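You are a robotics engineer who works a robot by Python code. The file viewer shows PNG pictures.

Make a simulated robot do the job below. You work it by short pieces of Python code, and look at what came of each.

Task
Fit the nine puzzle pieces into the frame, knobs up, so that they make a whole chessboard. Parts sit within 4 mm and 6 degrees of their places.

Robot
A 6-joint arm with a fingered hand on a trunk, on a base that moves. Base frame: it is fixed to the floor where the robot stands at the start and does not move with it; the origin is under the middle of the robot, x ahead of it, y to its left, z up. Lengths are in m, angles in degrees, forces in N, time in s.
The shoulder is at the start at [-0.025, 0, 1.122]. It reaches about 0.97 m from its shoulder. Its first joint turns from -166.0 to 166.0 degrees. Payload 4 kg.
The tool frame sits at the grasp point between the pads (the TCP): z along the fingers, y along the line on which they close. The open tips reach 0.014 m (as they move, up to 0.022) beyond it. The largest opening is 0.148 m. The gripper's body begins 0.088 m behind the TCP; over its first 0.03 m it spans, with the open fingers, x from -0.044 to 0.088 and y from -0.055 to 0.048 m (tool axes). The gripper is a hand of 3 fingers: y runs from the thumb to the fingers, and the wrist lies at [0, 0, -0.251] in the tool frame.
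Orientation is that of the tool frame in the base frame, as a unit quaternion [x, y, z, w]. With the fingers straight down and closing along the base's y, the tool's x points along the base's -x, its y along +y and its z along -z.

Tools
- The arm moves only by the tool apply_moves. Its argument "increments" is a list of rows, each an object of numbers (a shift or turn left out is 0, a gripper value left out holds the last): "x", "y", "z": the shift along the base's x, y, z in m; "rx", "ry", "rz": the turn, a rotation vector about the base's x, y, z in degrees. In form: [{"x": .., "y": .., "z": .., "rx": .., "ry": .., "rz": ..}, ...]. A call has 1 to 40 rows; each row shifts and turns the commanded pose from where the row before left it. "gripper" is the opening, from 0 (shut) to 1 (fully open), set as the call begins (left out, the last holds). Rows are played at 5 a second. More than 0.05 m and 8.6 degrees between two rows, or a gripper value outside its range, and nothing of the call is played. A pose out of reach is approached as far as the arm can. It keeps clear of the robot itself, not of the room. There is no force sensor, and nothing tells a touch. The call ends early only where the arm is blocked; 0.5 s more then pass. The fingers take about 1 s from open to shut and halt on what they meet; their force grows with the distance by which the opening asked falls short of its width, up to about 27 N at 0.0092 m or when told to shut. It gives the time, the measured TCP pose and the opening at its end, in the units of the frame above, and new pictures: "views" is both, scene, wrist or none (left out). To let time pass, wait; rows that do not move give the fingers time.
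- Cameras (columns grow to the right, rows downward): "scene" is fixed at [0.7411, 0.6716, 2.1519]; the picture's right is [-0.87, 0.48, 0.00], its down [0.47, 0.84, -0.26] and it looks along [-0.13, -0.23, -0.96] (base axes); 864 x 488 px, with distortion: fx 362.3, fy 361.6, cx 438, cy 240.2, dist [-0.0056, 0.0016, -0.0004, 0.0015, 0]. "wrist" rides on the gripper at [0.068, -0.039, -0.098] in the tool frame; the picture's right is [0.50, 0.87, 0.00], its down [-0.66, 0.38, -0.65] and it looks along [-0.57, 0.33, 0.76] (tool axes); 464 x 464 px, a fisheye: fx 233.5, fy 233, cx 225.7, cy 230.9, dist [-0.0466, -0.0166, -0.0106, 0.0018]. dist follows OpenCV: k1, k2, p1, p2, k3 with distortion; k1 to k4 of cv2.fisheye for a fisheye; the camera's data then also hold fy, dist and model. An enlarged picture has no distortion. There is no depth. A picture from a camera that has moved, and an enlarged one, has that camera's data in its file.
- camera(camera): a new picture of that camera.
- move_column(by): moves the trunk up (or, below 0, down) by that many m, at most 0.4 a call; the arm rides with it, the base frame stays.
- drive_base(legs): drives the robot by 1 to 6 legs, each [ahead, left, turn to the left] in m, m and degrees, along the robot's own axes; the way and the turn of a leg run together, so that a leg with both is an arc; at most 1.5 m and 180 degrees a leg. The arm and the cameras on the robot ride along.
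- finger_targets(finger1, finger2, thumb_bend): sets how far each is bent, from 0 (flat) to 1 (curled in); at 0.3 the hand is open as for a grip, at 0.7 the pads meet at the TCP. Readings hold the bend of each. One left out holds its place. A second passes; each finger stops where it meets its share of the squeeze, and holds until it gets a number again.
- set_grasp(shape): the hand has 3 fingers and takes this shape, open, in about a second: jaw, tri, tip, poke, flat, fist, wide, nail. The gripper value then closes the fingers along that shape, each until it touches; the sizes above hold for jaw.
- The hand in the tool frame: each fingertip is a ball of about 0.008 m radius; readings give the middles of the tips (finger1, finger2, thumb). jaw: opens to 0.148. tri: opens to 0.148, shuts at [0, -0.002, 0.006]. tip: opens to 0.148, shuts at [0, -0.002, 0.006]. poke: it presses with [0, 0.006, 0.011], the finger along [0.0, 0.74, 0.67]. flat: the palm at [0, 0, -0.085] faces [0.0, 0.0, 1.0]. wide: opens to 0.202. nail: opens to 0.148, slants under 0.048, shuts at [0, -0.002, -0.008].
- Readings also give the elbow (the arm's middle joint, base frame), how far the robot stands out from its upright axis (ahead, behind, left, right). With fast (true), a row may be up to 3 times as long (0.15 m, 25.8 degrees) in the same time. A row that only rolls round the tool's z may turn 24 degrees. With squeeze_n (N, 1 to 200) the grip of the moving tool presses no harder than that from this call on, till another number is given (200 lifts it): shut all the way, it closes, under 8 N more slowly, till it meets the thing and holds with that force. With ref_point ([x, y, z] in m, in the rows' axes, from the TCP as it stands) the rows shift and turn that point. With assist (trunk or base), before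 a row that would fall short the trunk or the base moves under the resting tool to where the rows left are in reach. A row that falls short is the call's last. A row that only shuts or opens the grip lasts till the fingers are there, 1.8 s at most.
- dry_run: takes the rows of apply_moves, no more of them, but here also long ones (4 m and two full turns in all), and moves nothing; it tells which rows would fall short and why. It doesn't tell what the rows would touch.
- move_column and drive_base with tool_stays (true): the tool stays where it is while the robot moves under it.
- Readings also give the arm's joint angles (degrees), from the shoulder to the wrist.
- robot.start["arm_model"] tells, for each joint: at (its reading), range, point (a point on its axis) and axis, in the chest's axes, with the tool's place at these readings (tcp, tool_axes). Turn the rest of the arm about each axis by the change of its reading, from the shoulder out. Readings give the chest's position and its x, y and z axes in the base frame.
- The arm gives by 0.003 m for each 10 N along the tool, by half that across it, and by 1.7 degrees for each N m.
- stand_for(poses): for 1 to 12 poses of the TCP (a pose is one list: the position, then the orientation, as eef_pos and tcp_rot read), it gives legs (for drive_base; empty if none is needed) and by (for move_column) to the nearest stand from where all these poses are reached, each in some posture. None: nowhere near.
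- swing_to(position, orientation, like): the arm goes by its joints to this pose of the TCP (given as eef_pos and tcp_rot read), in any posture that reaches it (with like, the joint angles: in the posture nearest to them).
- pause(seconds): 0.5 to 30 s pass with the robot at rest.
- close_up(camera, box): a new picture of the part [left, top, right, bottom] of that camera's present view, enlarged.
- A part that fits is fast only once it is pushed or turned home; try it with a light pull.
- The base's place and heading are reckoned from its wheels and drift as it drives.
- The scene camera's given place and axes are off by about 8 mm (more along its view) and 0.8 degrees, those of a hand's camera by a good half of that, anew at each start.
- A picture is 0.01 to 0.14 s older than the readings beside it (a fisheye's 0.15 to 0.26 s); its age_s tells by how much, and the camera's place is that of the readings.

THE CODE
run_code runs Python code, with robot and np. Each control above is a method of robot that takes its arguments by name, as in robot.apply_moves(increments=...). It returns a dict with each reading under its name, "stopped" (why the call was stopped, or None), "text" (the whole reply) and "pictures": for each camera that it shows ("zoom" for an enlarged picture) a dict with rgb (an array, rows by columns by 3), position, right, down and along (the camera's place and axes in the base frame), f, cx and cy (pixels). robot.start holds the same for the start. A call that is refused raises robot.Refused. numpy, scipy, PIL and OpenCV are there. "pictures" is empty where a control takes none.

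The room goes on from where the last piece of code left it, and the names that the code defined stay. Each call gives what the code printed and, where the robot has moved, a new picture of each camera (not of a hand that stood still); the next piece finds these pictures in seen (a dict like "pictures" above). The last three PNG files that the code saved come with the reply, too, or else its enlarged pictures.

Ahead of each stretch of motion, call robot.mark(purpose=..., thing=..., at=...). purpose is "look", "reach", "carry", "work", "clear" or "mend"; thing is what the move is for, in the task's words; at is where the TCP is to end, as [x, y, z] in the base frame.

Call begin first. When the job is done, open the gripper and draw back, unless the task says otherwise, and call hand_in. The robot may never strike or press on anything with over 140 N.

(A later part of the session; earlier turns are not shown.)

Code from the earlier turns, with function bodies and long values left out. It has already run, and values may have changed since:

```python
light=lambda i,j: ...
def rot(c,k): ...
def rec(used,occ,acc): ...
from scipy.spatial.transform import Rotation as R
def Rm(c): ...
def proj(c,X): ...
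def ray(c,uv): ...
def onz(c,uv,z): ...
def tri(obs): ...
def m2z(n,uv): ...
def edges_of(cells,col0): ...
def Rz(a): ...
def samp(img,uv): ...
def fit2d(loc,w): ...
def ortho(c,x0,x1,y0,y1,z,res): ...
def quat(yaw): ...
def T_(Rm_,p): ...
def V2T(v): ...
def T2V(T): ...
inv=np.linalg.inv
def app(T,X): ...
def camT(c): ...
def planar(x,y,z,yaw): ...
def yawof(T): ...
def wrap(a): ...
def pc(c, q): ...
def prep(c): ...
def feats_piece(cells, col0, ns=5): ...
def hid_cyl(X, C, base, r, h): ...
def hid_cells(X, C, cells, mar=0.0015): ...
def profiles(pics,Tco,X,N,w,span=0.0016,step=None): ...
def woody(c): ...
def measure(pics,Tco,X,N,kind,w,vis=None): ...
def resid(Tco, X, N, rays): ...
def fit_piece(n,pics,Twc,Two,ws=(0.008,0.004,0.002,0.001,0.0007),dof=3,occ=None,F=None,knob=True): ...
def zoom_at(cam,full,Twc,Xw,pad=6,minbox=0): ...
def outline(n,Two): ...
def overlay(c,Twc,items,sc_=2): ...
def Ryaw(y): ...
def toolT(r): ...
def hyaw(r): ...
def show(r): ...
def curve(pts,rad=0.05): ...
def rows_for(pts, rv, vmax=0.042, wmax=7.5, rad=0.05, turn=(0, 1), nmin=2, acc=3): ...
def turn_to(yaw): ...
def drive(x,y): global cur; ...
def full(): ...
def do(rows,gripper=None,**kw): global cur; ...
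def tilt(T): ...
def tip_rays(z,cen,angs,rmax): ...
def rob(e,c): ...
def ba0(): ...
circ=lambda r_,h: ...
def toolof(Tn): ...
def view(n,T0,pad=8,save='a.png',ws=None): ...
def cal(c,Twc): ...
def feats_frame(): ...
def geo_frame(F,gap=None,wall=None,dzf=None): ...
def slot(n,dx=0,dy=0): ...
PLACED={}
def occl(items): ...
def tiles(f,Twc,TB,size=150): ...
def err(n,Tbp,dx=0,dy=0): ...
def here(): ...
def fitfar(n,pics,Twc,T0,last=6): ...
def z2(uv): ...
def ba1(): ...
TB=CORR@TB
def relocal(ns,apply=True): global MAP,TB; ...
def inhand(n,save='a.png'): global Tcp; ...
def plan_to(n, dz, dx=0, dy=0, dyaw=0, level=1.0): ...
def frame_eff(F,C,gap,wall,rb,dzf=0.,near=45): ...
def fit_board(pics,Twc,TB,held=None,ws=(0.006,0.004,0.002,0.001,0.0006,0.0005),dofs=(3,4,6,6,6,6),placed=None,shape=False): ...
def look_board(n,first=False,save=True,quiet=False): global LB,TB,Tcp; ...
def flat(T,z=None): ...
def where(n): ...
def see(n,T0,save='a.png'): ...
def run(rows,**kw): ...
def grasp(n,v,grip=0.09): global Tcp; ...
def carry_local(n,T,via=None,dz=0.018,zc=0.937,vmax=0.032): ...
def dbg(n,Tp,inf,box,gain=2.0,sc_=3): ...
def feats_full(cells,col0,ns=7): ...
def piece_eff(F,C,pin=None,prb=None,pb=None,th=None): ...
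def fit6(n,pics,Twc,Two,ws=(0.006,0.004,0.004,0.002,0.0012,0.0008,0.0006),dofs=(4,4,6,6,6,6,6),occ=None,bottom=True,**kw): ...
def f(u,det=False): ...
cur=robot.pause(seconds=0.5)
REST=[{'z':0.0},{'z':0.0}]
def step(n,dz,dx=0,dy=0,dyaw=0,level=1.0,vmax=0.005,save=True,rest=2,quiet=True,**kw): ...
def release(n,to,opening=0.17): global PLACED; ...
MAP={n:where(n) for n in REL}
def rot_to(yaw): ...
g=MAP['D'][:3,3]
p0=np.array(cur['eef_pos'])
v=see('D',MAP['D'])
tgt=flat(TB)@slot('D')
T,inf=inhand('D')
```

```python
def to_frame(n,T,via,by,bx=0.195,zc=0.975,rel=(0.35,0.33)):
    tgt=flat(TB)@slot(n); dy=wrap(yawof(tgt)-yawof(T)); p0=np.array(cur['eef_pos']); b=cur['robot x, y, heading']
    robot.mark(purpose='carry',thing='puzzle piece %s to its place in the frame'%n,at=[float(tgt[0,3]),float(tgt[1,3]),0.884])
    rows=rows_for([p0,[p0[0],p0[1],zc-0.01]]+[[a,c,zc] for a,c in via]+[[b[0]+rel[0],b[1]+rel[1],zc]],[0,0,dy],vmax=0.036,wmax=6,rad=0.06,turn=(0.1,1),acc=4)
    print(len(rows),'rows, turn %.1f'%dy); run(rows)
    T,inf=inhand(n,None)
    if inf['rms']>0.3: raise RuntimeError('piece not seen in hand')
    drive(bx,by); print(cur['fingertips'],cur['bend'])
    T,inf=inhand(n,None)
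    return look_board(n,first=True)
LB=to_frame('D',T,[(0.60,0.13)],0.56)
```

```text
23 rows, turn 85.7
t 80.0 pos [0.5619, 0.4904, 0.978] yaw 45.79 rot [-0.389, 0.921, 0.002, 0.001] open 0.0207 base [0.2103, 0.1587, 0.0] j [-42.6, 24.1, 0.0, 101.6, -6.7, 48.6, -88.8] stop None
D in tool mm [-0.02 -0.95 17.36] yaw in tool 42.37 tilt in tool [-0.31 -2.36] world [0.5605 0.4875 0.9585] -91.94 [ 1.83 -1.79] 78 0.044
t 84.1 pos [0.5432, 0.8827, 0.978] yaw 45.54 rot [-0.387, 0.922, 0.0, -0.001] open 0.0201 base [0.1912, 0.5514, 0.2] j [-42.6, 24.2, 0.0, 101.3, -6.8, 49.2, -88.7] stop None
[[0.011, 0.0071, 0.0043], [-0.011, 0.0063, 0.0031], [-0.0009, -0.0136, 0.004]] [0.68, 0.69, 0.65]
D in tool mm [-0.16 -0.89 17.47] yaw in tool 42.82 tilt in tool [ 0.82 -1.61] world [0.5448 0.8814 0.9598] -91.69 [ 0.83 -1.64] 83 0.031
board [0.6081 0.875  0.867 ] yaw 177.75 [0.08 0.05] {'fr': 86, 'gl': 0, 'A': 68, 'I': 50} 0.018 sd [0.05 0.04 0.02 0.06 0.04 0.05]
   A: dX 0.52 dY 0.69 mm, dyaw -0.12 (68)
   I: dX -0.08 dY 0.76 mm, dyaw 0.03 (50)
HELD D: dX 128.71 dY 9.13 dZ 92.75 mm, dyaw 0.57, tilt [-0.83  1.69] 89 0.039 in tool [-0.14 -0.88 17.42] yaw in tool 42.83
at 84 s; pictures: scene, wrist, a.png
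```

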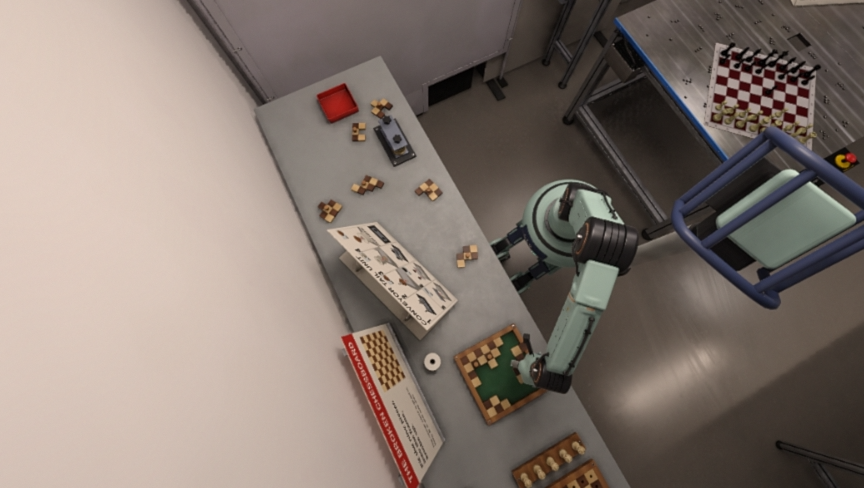

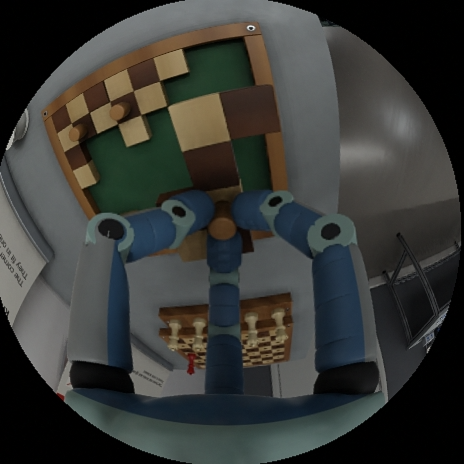

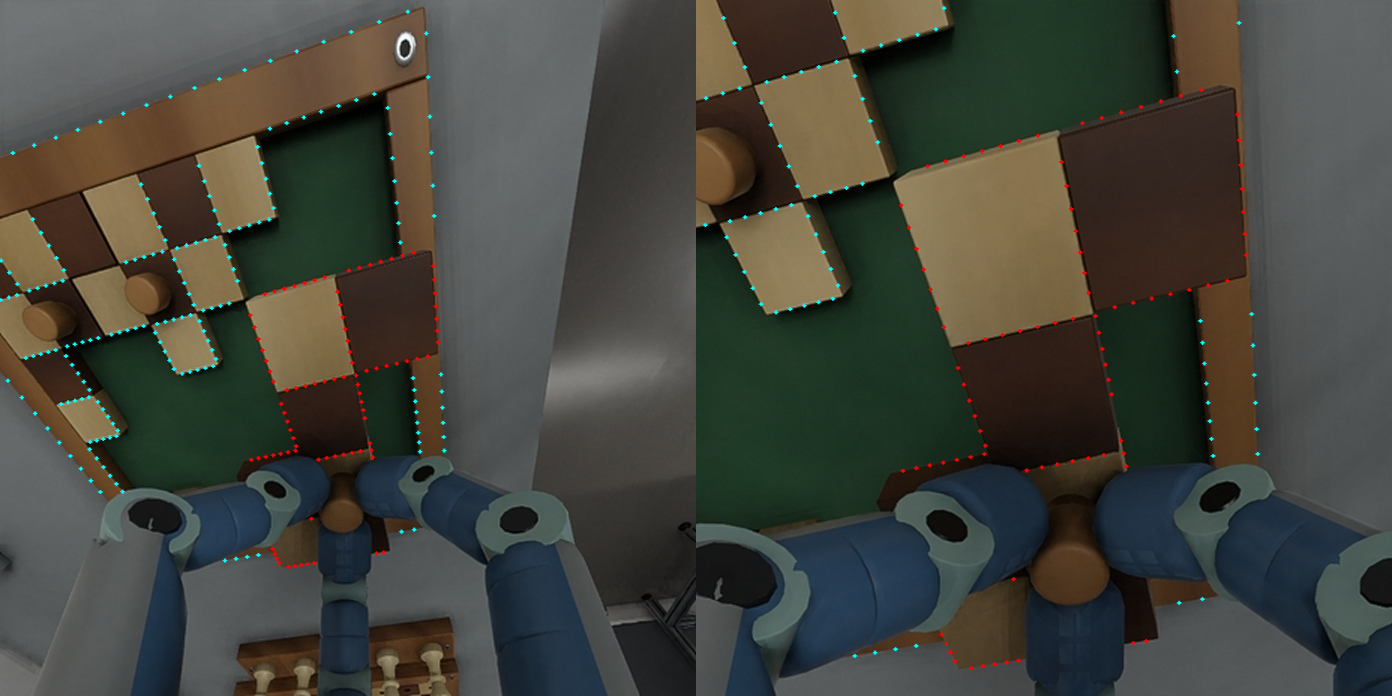

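```python
def approach(n,dz,dx,dy,level=1.0):
    global PLACED
    PLACED=dict(LB['pl'])
    d,rv=plan_to(n,dz,dx,dy,0,level); print('cmd mm',(d*1000).round(2),'deg',rv.round(2))
    run(rows_for([np.zeros(3),d+[0,0,0.032],d],rv,vmax=0.028,rad=0.018,turn=(0,0.8),acc=3)+REST)
    return look_board(n)
LB=approach('D',0.0155,0.00025,0.0003)
```

```text
cmd mm [128.38   4.25 -77.46] deg [-1.72 -0.76 -0.58]
t 86.3 pos [0.673, 0.8894, 0.9013] yaw 45.17 rot [-0.384, 0.923, -0.014, 0.0] open 0.0201 base [0.1913, 0.5516, 0.2] j [-34.7, 44.2, 0.0, 76.7, -7.5, 53.2, -96.2] stop None
board [0.6073 0.8783 0.8672] yaw 177.86 [-0.02  0.04] {'fr': 99, 'gl': 21, 'A': 58, 'I': 30} 0.028 sd [0.03 0.05 0.02 0.02 0.02 0.02]
   A: dX 0.45 dY 0.74 mm, dyaw -0.12 (58)
   I: dX -0.14 dY 0.85 mm, dyaw 0.08 (30)
HELD D: dX -0.10 dY 1.11 dZ 15.81 mm, dyaw 0.18, tilt [0.02 0.43] 91 0.034 in tool [-0.2  -0.91 17.37] yaw in tool 42.85
at 86 s; pictures: scene, wrist, a.png
```

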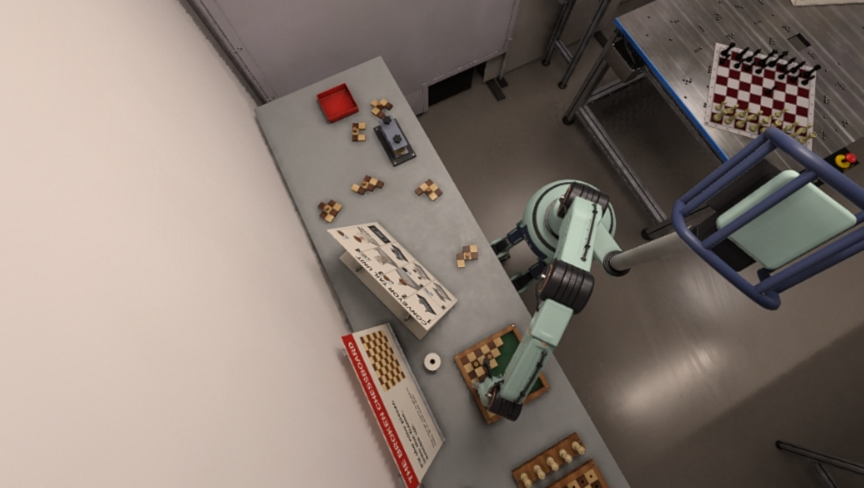

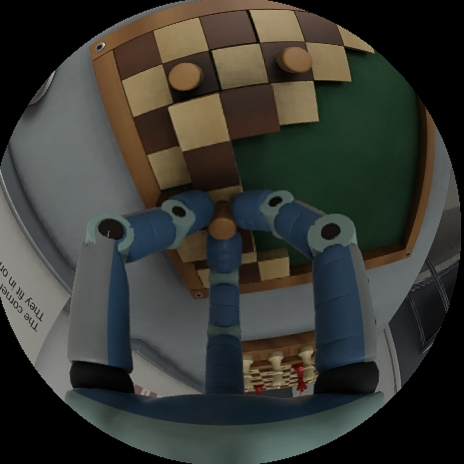

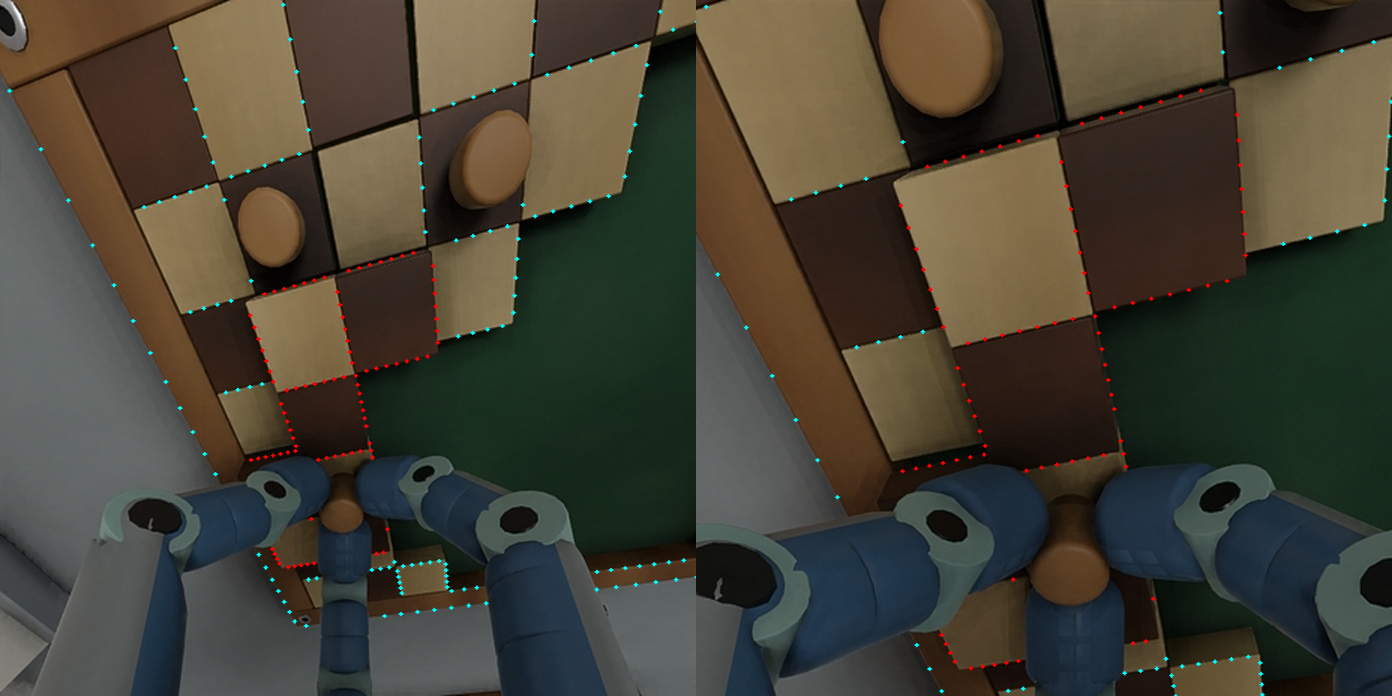

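```python
def enter(n,dx,dy,dyaw=0,level=1.0,z1=0.0135,z2=0.008):
    d,rv=plan_to(n,z1,dx,dy,dyaw,level); print('cmd mm',(d*1000).round(2),'deg',rv.round(2))
    k=max(1,int(np.ceil(max(np.linalg.norm(d)/0.003,np.linalg.norm(rv)/1.5))))
    rows=[dict(zip(('x','y','z','rx','ry','rz'),map(float,np.r_[d,rv]/k)))]*k
    h=z1-z2; rows+=[{'z':-h*a} for a in (0.1,0.25,0.3,0.35)]+REST
    do(rows); return look_board(n,quiet=False,bottom=False)
LB=enter('D',0.0002,0.00045)
```

```text
cmd mm [-0.26  0.8  -2.32] deg [-0.42  0.04 -0.18]
t 87.8 pos [0.6727, 0.8897, 0.8917] yaw 44.55 rot [-0.379, 0.925, -0.017, -0.003] open 0.02 base [0.1913, 0.5516, 0.2] j [-34.9, 45.2, 0.0, 76.3, -7.7, 53.1, -95.3] stop None
board [0.607  0.8776 0.8661] yaw 177.74 [0.1  0.06] {'fr': 95, 'gl': 22, 'A': 57, 'I': 30} 0.028 sd [0.03 0.06 0.02 0.02 0.02 0.02]
   A: dX 0.44 dY 0.73 mm, dyaw -0.12 (57)
   I: dX -0.15 dY 0.84 mm, dyaw 0.05 (30)
HELD D: dX 0.89 dY 0.28 dZ 7.55 mm, dyaw 0.15, tilt [0.07 0.09] 59 0.026 in tool [-0.19 -0.92 17.41] yaw in tool 43.32
at 88 s; pictures: scene, wrist, a.png
```

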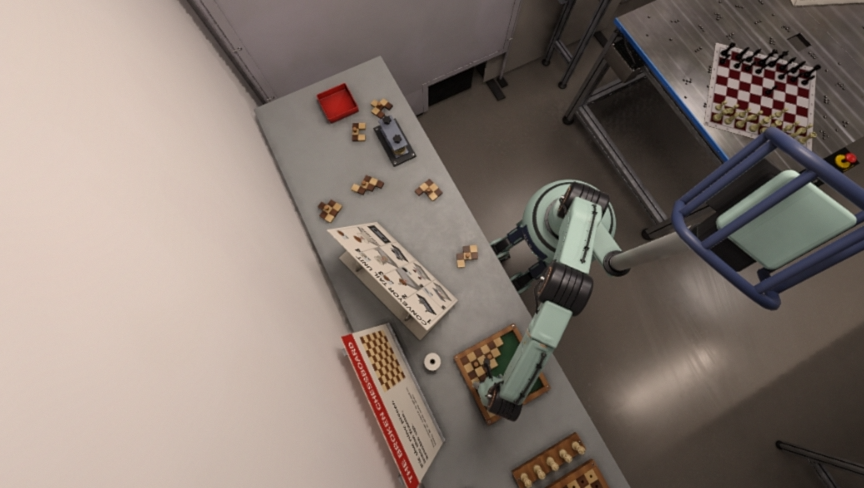

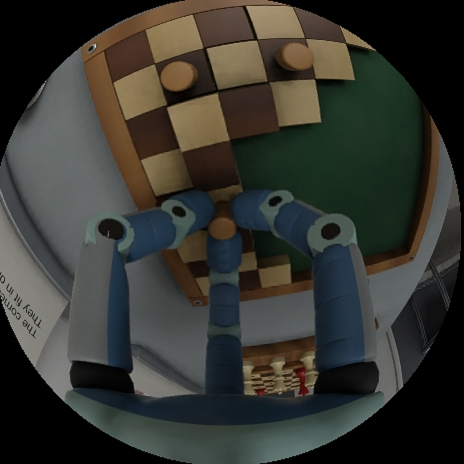

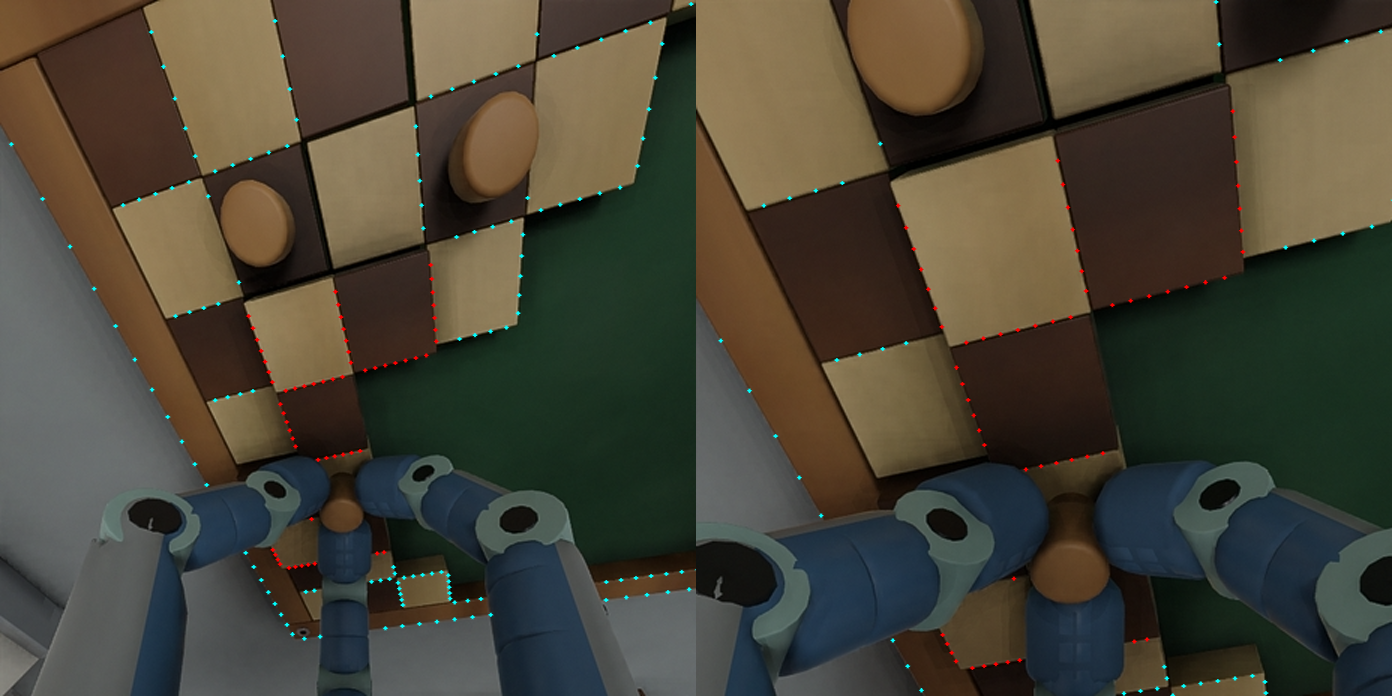

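```python
def seat(n,dx,dy,dz=-0.0003):
    d,rv=plan_to(n,dz,dx,dy,0,0); print('cmd mm',(d*1000).round(2),'deg',rv.round(2))
    rows=[dict(x=d[0]*a,y=d[1]*a,z=d[2]*b,rz=rv[2]*a) for a,b in((0.6,0.2),(0.4,0.35),(0,0.3),(0,0.15))]+REST[:1]
    do(rows); return look_board(n,quiet=False,bottom=False)
LB=seat('D',-0.0008,0.0009)
```

```text
cmd mm [ 1.65 -0.69 -7.85] deg [-0.    0.   -0.15]
t 89.0 pos [0.6739, 0.8894, 0.8838] yaw 44.55 rot [-0.379, 0.925, -0.017, -0.003] open 0.0201 base [0.1913, 0.5516, 0.2] j [-34.6, 46.0, 0.0, 76.3, -7.8, 52.4, -95.5] stop None
board [0.6065 0.8784 0.8662] yaw 177.81 [0.04 0.07] {'fr': 90, 'gl': 28, 'A': 68, 'I': 47} 0.028 sd [0.03 0.06 0.02 0.02 0.02 0.01]
   A: dX 0.45 dY 0.73 mm, dyaw -0.11 (68)
   I: dX -0.19 dY 0.79 mm, dyaw -0.06 (47)
HELD D: dX -0.65 dY 1.35 dZ -0.17 mm, dyaw -0.05, tilt [ 0.28 -0.07] 51 0.035 in tool [-0.39 -0.63 17.68] yaw in tool 43.12
at 89 s; pictures: scene, wrist, a.png
```

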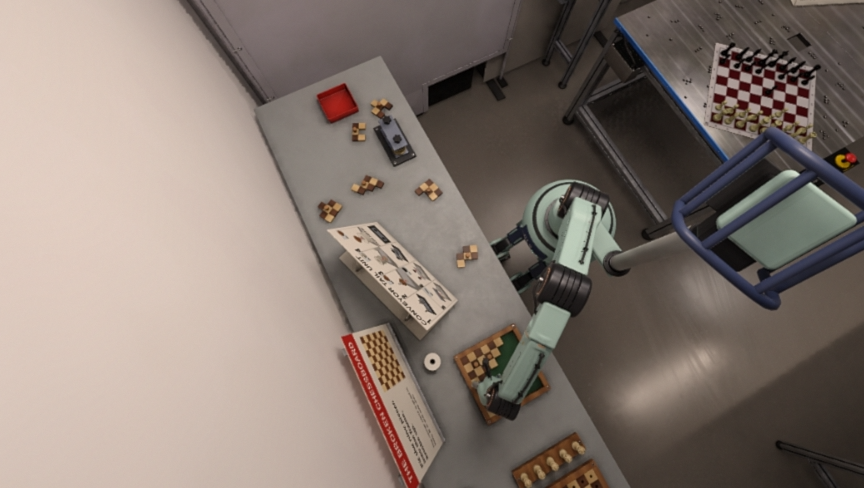

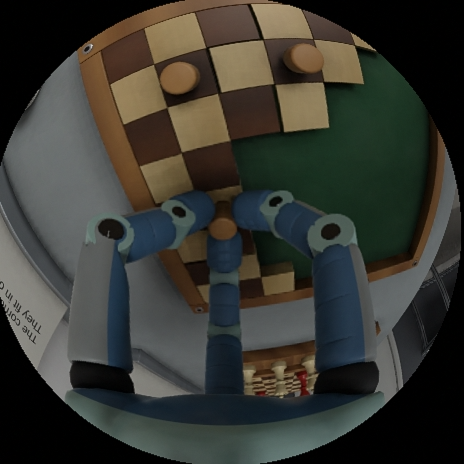

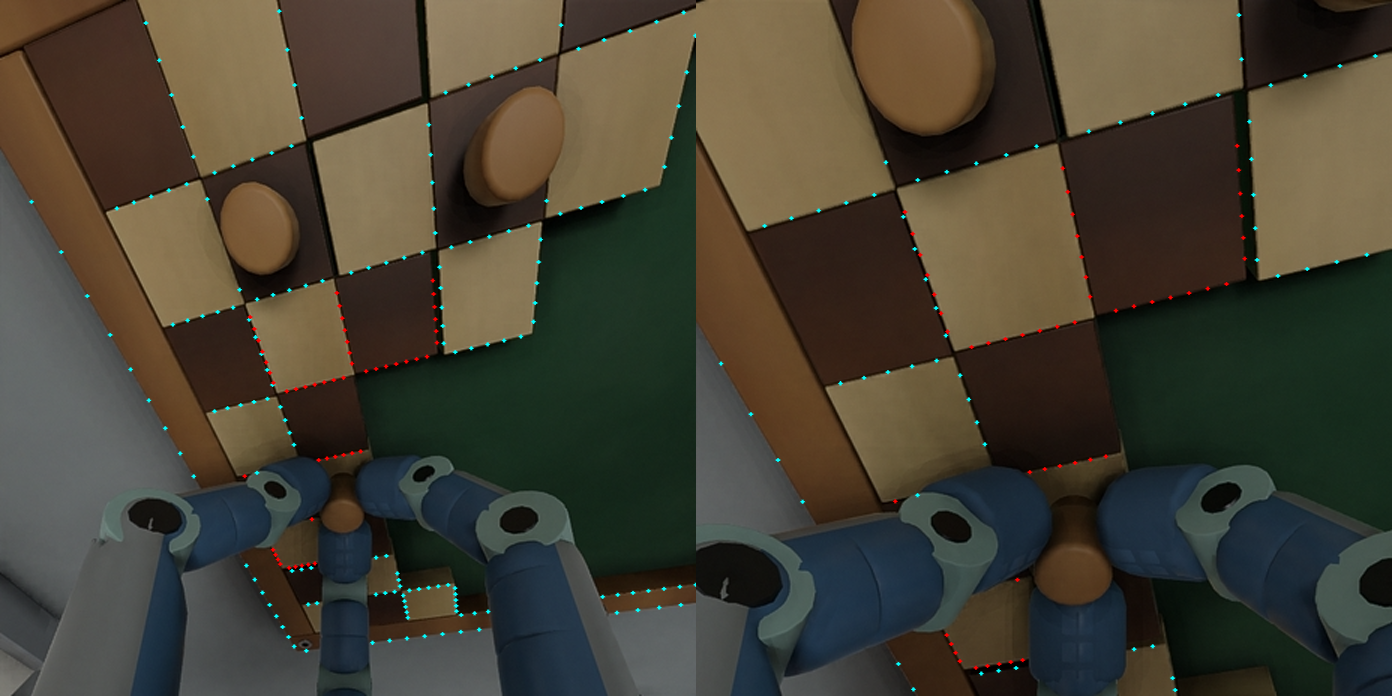

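```python
def reach_local(n,psi,via=[],zc=0.94):
    g=where(n)[:3,3]; p0=np.array(cur['eef_pos'])
    robot.mark(purpose='reach',thing='puzzle piece %s'%n,at=[float(g[0]),float(g[1]),0.878])
    run(rows_for([p0,[p0[0],p0[1],zc]]+[[a,b,zc] for a,b in via]+[[g[0],g[1],zc],[g[0],g[1],0.912]],rot_to(psi),rad=0.028,turn=(0.15,0.95),vmax=0.042)+REST[:1],gripper=0.24)
    return see(n,where(n))
release('D',np.array(cur['eef_pos'])+[0,0,0.05],0.2)
v=reach_local('H',-20,[(0.55,0.68)])
```

```text
t 90.3 pos [0.6739, 0.8893, 0.8833] yaw 44.55 rot [-0.379, 0.925, -0.017, -0.003] open 0.0286 base [0.1913, 0.5516, 0.2] j [-34.6, 46.0, 0.0, 76.3, -7.8, 52.4, -95.5] stop None
board [0.6064 0.8784 0.8665] yaw 177.81 [0.06 0.09] {'fr': 91, 'gl': 28, 'A': 68, 'I': 45} 0.029 sd [0.03 0.06 0.02 0.02 0.02 0.01]
HELD D: dX -0.67 dY 1.35 dZ -0.18 mm, dyaw -0.04, tilt [0.13 0.09] 63 0.029 in tool [-0.45 -0.56 16.92] yaw in tool 43.13
t 94.0 pos [0.4988, 0.4731, 0.9139] yaw -20.28 rot [0.176, 0.984, -0.001, -0.003] open 0.0348 base [0.1913, 0.5516, 0.2] j [13.4, 12.4, 0.0, 135.1, 4.0, 25.4, -86.8] stop None
H [0.5006 0.4733 0.8603] yaw 154.98 tilt [ 0.19 -0.21] 126 0.046 in tool mm [-2.96  1.98 52.3 ] off map [ 1.7 -2.5  0.2]
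at 94 s; pictures: scene, wrist, a.png
```

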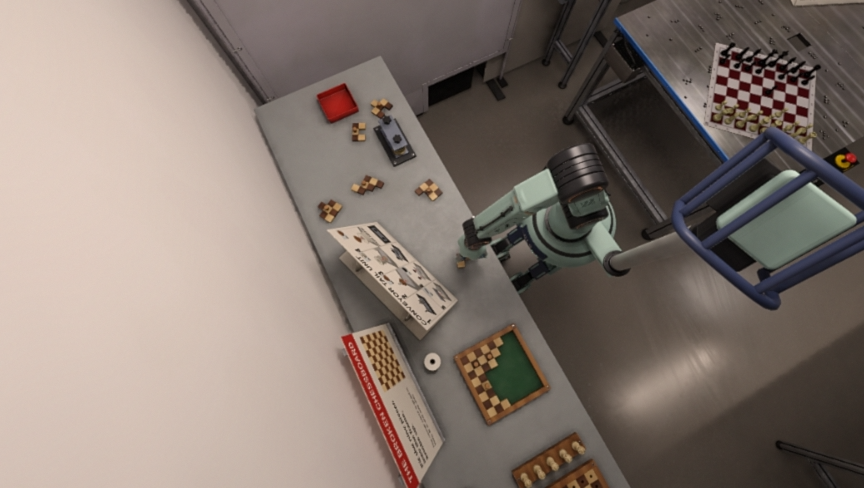

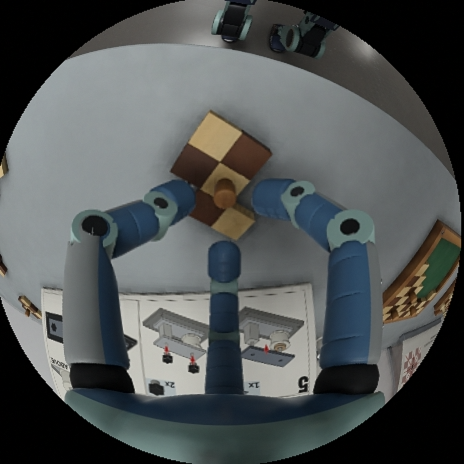

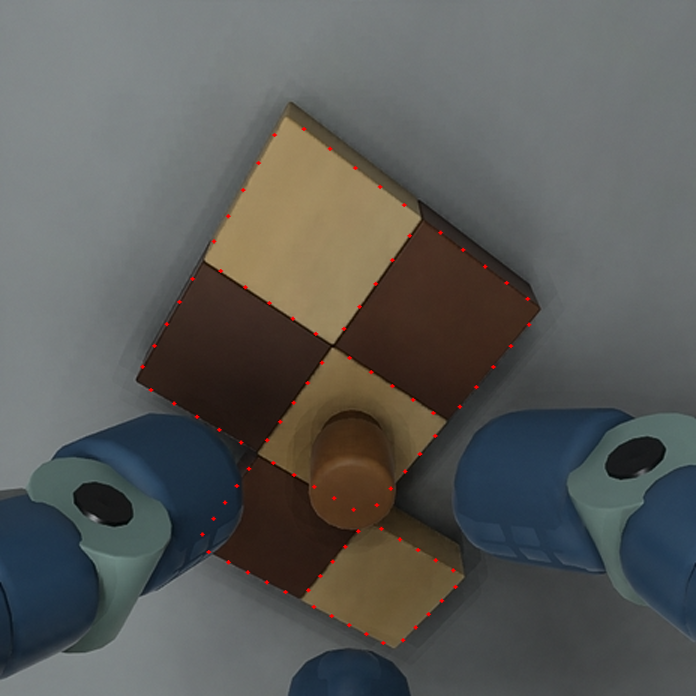

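```python
def good(T,inf):
    t=(inv(here())@T)[:3,3]*1000
    if inf['rms']>0.2 or np.hypot(t[0],t[1])>2.0 or not 15<t[2]<21.5 or cur['opening']<0.0125: raise RuntimeError('grip doubtful %s'%t)
def carry_local(n,T,via=[],dz=0.018,zc=0.94,vmax=0.036,dx=0,dy=0):
    Tt=here(); want=flat(TB)@planar(0,0,dz,0)@slot(n,dx,dy); dyw=wrap(yawof(want)-yawof(T))
    p0=Tt[:3,3]; end=want[:3,3]+Rz(np.radians(dyw))@(p0-T[:3,3])
    robot.mark(purpose='carry',thing='puzzle piece %s to its place in the frame'%n,at=[float(end[0]),float(end[1]),float(end[2]-dz)])
    pts=[p0,[p0[0],p0[1],zc]]+[[a,b,zc] for a,b in via]+[[end[0],end[1],zc],end]
    rows=rows_for(pts,[0,0,dyw],vmax=vmax,wmax=6.5,rad=0.025,turn=(0.15,0.82),acc=4)
    print(len(rows),'rows, turn %.1f'%dyw); run(rows+REST); print(cur['fingertips'],cur['bend'])
    inhand(n,None); return look_board(n)
T,inf=grasp('H',v,0.087); good(T,inf)
LB=carry_local('H',T,[(0.53,0.72)],dx=0.002,dy=0.002)
```

```text
t 95.1 pos [0.5033, 0.4751, 0.8797] yaw -20.15 rot [0.175, 0.985, -0.001, -0.003] open 0.0348 base [0.1913, 0.5516, 0.2] j [12.7, 18.2, 0.0, 134.9, 4.8, 19.8, -87.1] stop None
t 96.4 pos [0.5031, 0.475, 0.8795] yaw -20.15 rot [0.175, 0.985, -0.001, -0.003] open 0.0154 base [0.1913, 0.5516, 0.2] j [12.8, 18.2, 0.0, 135.0, 4.8, 19.7, -87.1] stop None
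[[0.0119, 0.0064, 0.0053], [-0.0114, 0.0055, 0.0047], [0.0004, -0.0136, 0.005]] [0.67, 0.68, 0.66]
H in tool mm [-0.33  0.78 18.55] yaw in tool -5.87 tilt in tool [ 0.95 -0.52] world [0.5014 0.4755 0.8606] 154.05 [-0.78 -0.25] 85 0.104
33 rows, turn 113.8
t 103.6 pos [0.6239, 0.9407, 0.9023] yaw 93.65 rot [0.729, -0.684, 0.002, -0.002] open 0.0148 base [0.1913, 0.5516, 0.2] j [-41.1, 43.1, 0.0, 79.7, -6.8, 51.3, -138.5] stop None
[[0.0119, 0.0064, 0.0053], [-0.0114, 0.0055, 0.0047], [0.0004, -0.0136, 0.005]] [0.67, 0.68, 0.66]
H in tool mm [ 0.25 -0.   17.25] yaw in tool -9.18 tilt in tool [-0.22 -1.8 ] world [0.6225 0.9415 0.8838] -95.51 [1.41 0.27] 82 0.049
board [0.6074 0.8781 0.8656] yaw 177.87 [-0.13  0.03] {'fr': 95, 'gl': 23, 'A': 57, 'I': 5, 'D': 43} 0.023 sd [0.03 0.04 0.02 0.03 0.02 0.02]
   A: dX 0.35 dY 0.61 mm, dyaw -0.11 (57)
   I: dX -0.19 dY 0.70 mm, dyaw 0.02 (5)
   D: dX -0.65 dY 1.38 mm, dyaw 0.02 (43)
HELD H: dX 0.25 dY 1.00 dZ 18.22 mm, dyaw -3.39, tilt [-1.58 -0.35] 83 0.053 in tool [ 0.23 -0.   17.25] yaw in tool -9.19
at 104 s; pictures: scene, wrist, a.png
```

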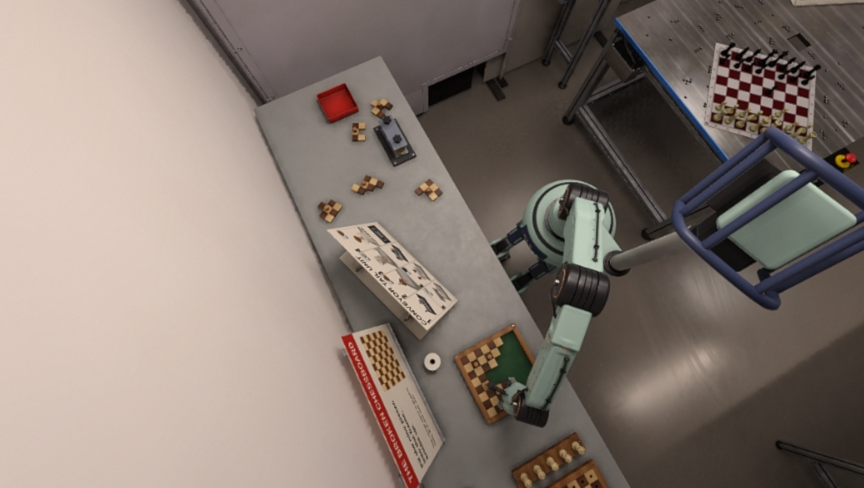

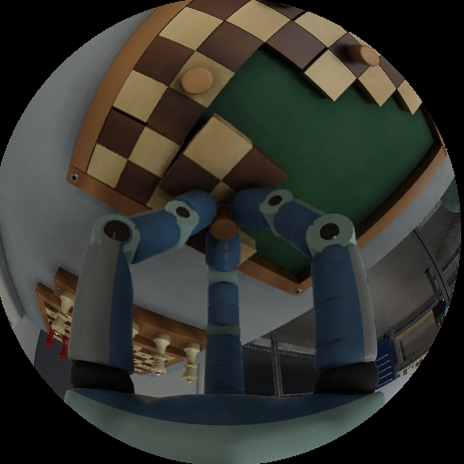

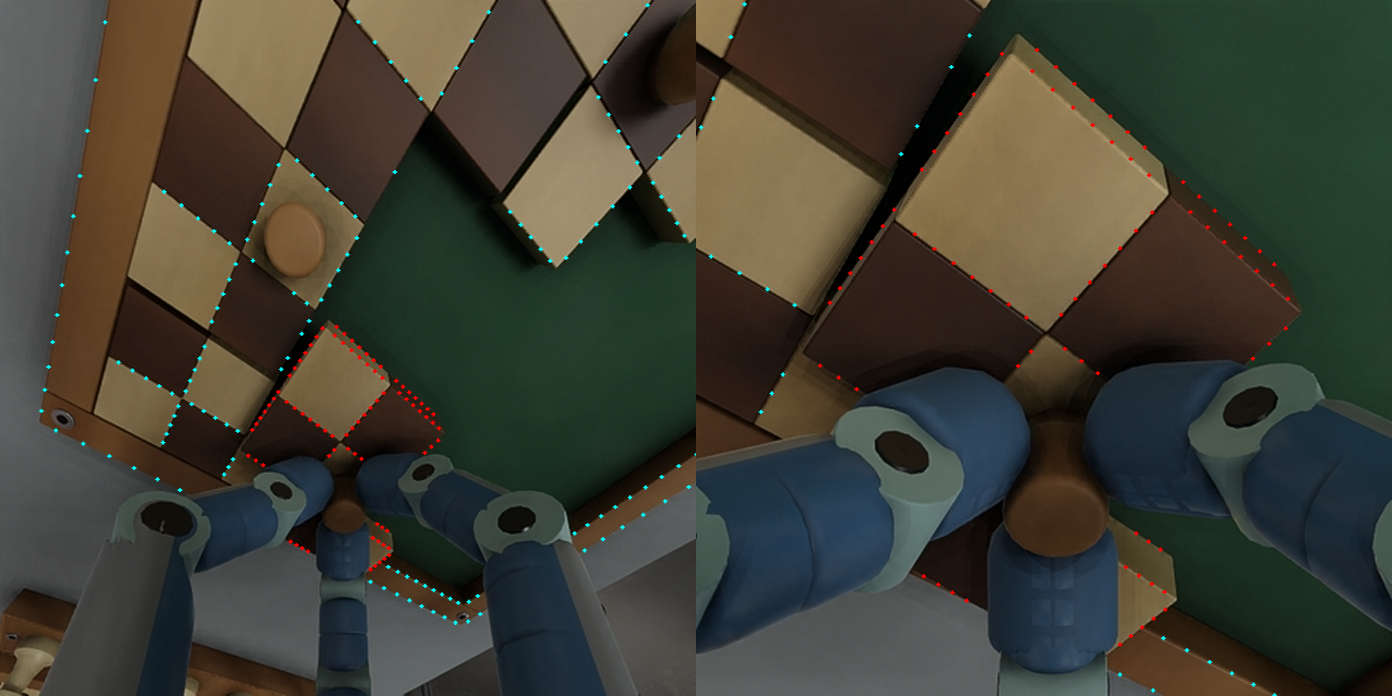

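```python
PLACED=dict(LB['pl'])
LB=enter('H',0.0015,0.0015,z1=0.014,z2=0.005)
Tb=inv(LB['TB'])@LB['Tp']
if Tb[2,3]<0.0065 and np.abs(tilt(Tb)).max()<2: LB=seat('H',-0.0008,-0.0008)
```

```text
cmd mm [-1.74 -0.57 -4.23] deg [ 0.33 -1.58  3.39]
t 105.9 pos [0.6205, 0.9408, 0.8895] yaw 97.22 rot [0.75, -0.661, 0.011, -0.013] open 0.0147 base [0.1913, 0.5516, 0.2] j [-41.4, 43.0, 0.0, 82.5, -8.2, 47.3, -140.6] stop None
board [0.6071 0.8793 0.8655] yaw 177.83 [-0.02 -0.08] {'fr': 87, 'gl': 30, 'A': 57, 'I': 4, 'D': 42} 0.023 sd [0.04 0.04 0.02 0.03 0.02 0.02]
   A: dX 0.36 dY 0.67 mm, dyaw -0.13 (57)
   I: dX -0.19 dY 0.71 mm, dyaw 0.10 (4)
   D: dX -0.67 dY 1.36 mm, dyaw 0.03 (42)
HELD H: dX 2.69 dY 2.53 dZ 5.12 mm, dyaw 0.00, tilt [ 1.04 -0.45] 51 0.033 in tool [ 0.39 -0.04 17.54] yaw in tool -9.39
cmd mm [ 3.61  3.2  -5.41] deg [ 0.    0.   -0.01]
t 107.0 pos [0.6237, 0.9438, 0.8847] yaw 97.22 rot [0.75, -0.661, 0.011, -0.013] open 0.0148 base [0.1913, 0.5516, 0.2] j [-41.4, 44.2, 0.0, 81.1, -8.2, 47.5, -140.7] stop None
board [0.6077 0.879  0.8669] yaw 177.81 [-0.07  0.05] {'fr': 84, 'gl': 24, 'A': 55, 'I': 5, 'D': 39} 0.025 sd [0.04 0.05 0.02 0.03 0.02 0.02]
   A: dX 0.36 dY 0.62 mm, dyaw -0.13 (55)
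   I: dX -0.19 dY 0.61 mm, dyaw -0.02 (5)
   D: dX -0.68 dY 1.34 mm, dyaw 0.02 (39)
HELD H: dX -0.88 dY -0.42 dZ 0.95 mm, dyaw -0.25, tilt [0.67 0.38] 50 0.05 in tool [ 0.74  0.06 16.72] yaw in tool -9.66
at 107 s; pictures: scene, wrist, a.png
```

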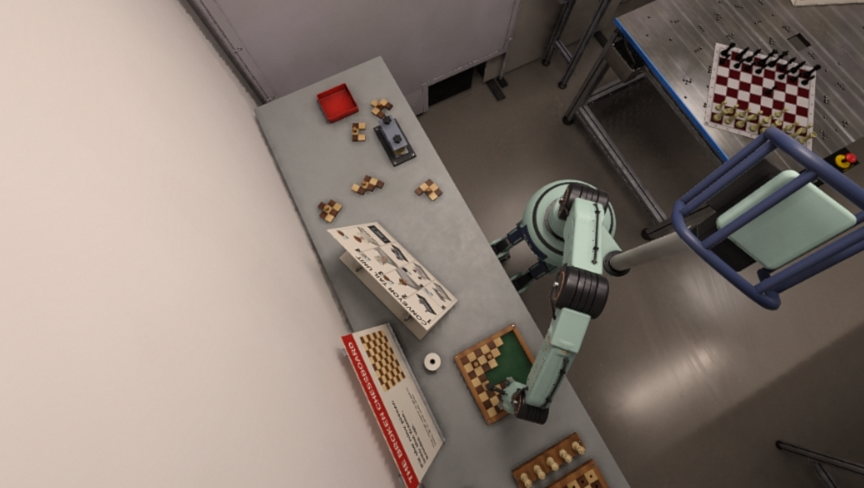

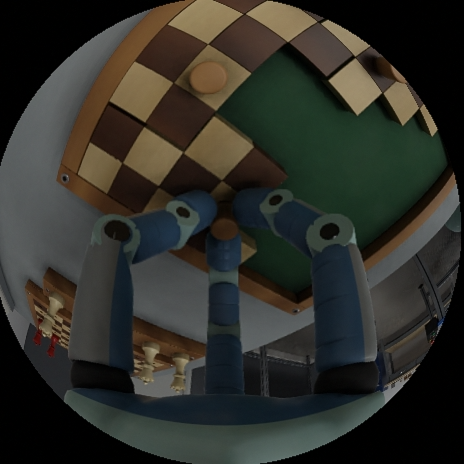

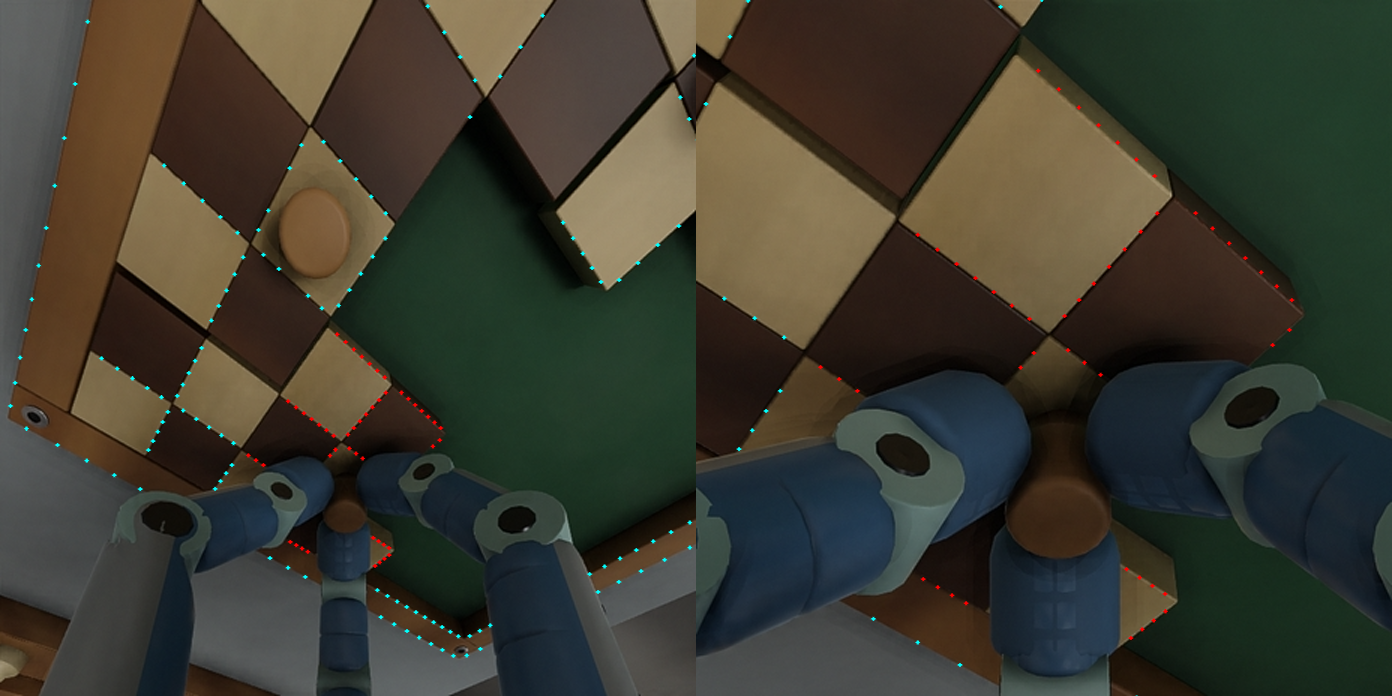

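```python
release('H',np.array(cur['eef_pos'])+[0,0,0.05],0.2)
v=reach_local('G',15,[(0.535,0.66)],zc=0.945)
```

```text
t 108.1 pos [0.6236, 0.9439, 0.8848] yaw 97.22 rot [0.75, -0.661, 0.01, -0.014] open 0.0307 base [0.1913, 0.5516, 0.2] j [-41.4, 44.2, 0.0, 81.1, -8.2, 47.5, -140.7] stop None
board [0.6077 0.8791 0.867 ] yaw 177.81 [-0.05  0.06] {'fr': 84, 'gl': 22, 'A': 55, 'I': 4, 'D': 43} 0.024 sd [0.04 0.05 0.02 0.03 0.02 0.02]
HELD H: dX -0.48 dY -0.87 dZ -0.13 mm, dyaw -0.26, tilt [0.32 1.05] 59 0.044 in tool [ 0.38  0.38 17.68] yaw in tool -9.67
t 113.1 pos [0.4973, 0.1858, 0.9111] yaw 15.06 rot [-0.131, 0.991, 0.003, -0.002] open 0.0361 base [0.1913, 0.5517, 0.2] j [48.4, 30.1, 0.0, 105.5, 9.2, 40.0, -160.3] stop None
G [0.5    0.1826 0.8597] yaw 101.82 tilt [-0.09  0.06] 112 0.052 in tool mm [-1.76 -3.99 51.67] off map [ 1.4 -2.9 -0.3]
at 113 s; pictures: scene, wrist, a.png
```

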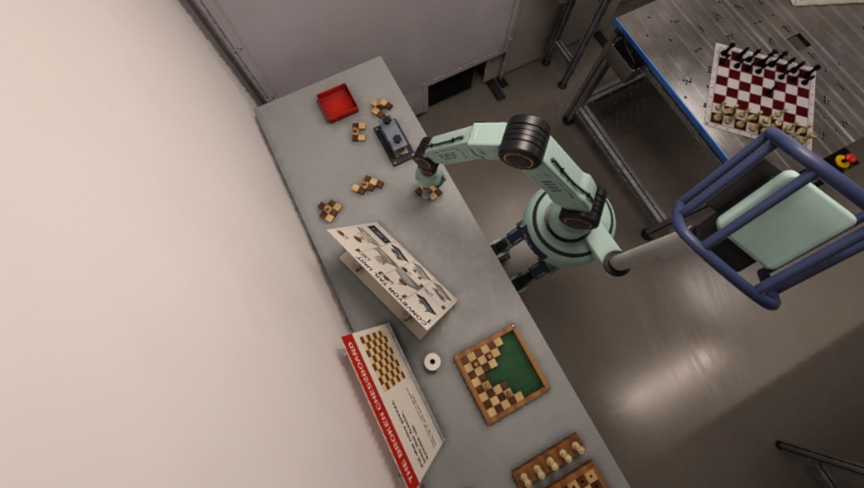

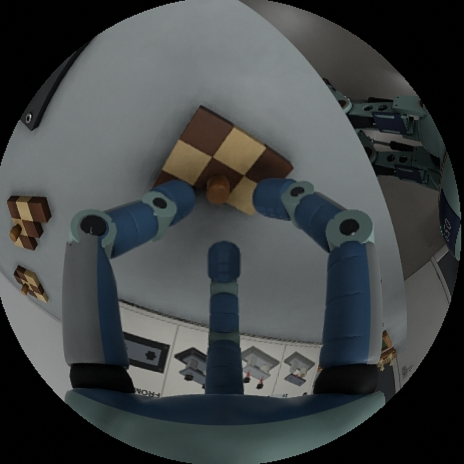

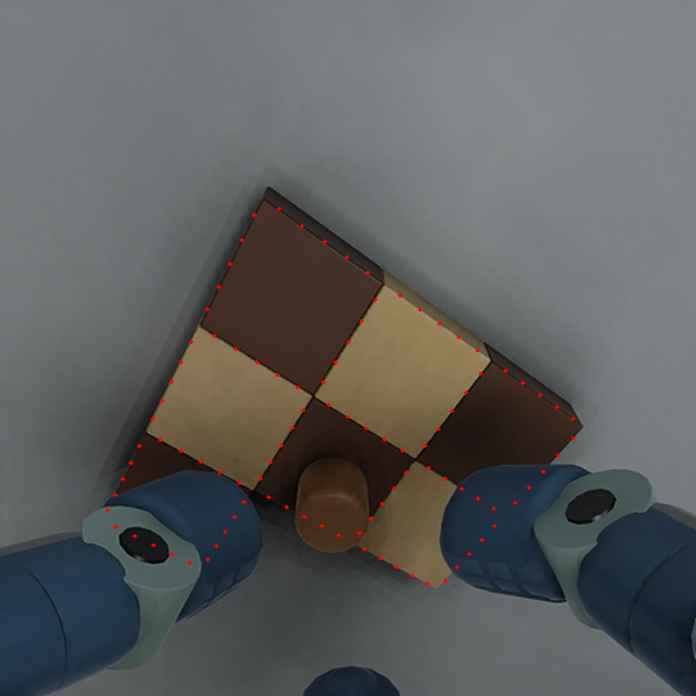

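```python
T,inf=grasp('G',v,0.087); good(T,inf)
LB=carry_local('G',T,[(0.525,0.66)],dx=0.002,dy=0.0,vmax=0.04)
```

```text
t 114.3 pos [0.5007, 0.1841, 0.8786] yaw 15.17 rot [-0.132, 0.991, 0.003, -0.001] open 0.0361 base [0.1913, 0.5516, 0.2] j [47.9, 34.1, 0.0, 105.0, 9.9, 36.4, -160.8] stop None
t 115.8 pos [0.5007, 0.1842, 0.8787] yaw 15.17 rot [-0.132, 0.991, 0.003, -0.001] open 0.0171 base [0.1913, 0.5516, 0.2] j [47.9, 34.0, 0.0, 105.1, 9.9, 36.3, -160.8] stop None
[[0.0113, 0.0075, 0.0034], [-0.0117, 0.0054, 0.0039], [0.0001, -0.0142, 0.0051]] [0.68, 0.68, 0.65]
G in tool mm [-0.73 -0.97 17.46] yaw in tool -95.38 tilt in tool [0.69 0.18] world [0.5011 0.1828 0.86  ] 99.75 [-0.6  -0.34] 88 0.083
30 rows, turn -101.9
t 122.3 pos [0.6212, 0.868, 0.9047] yaw -87.08 rot [0.689, 0.725, 0.001, -0.001] open 0.0166 base [0.1913, 0.5516, 0.2] j [-35.3, 36.3, 0.0, 92.2, -6.2, 45.2, 36.4] stop None
[[0.0117, 0.0057, 0.005], [-0.0117, 0.0054, 0.0039], [0.0001, -0.0142, 0.0051]] [0.68, 0.68, 0.65]
G in tool mm [-1.   -1.13 17.06] yaw in tool -98.19 tilt in tool [0.71 0.32] world [0.6188 0.8666 0.8865] -5.19 [0.19 0.63] 88 0.055
board [0.6066 0.8778 0.8664] yaw 177.82 [ 0.02 -0.08] {'fr': 99, 'gl': 25, 'A': 8, 'I': 19, 'D': 13, 'H': 44} 0.026 sd [0.03 0.04 0.02 0.02 0.02 0.02]
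   A: dX 0.44 dY 0.63 mm, dyaw -0.07 (8)
   I: dX -0.13 dY 0.74 mm, dyaw 0.09 (19)
   D: dX -0.86 dY 1.41 mm, dyaw -0.00 (13)
   H: dX -0.62 dY -0.67 mm, dyaw 0.06 (44)
HELD G: dX 0.41 dY -2.33 dZ 20.21 mm, dyaw -3.03, tilt [-0.12 -0.67] 81 0.041 in tool [-0.98 -1.15 16.99] yaw in tool -98.21
at 122 s; pictures: scene, wrist, a.png
```

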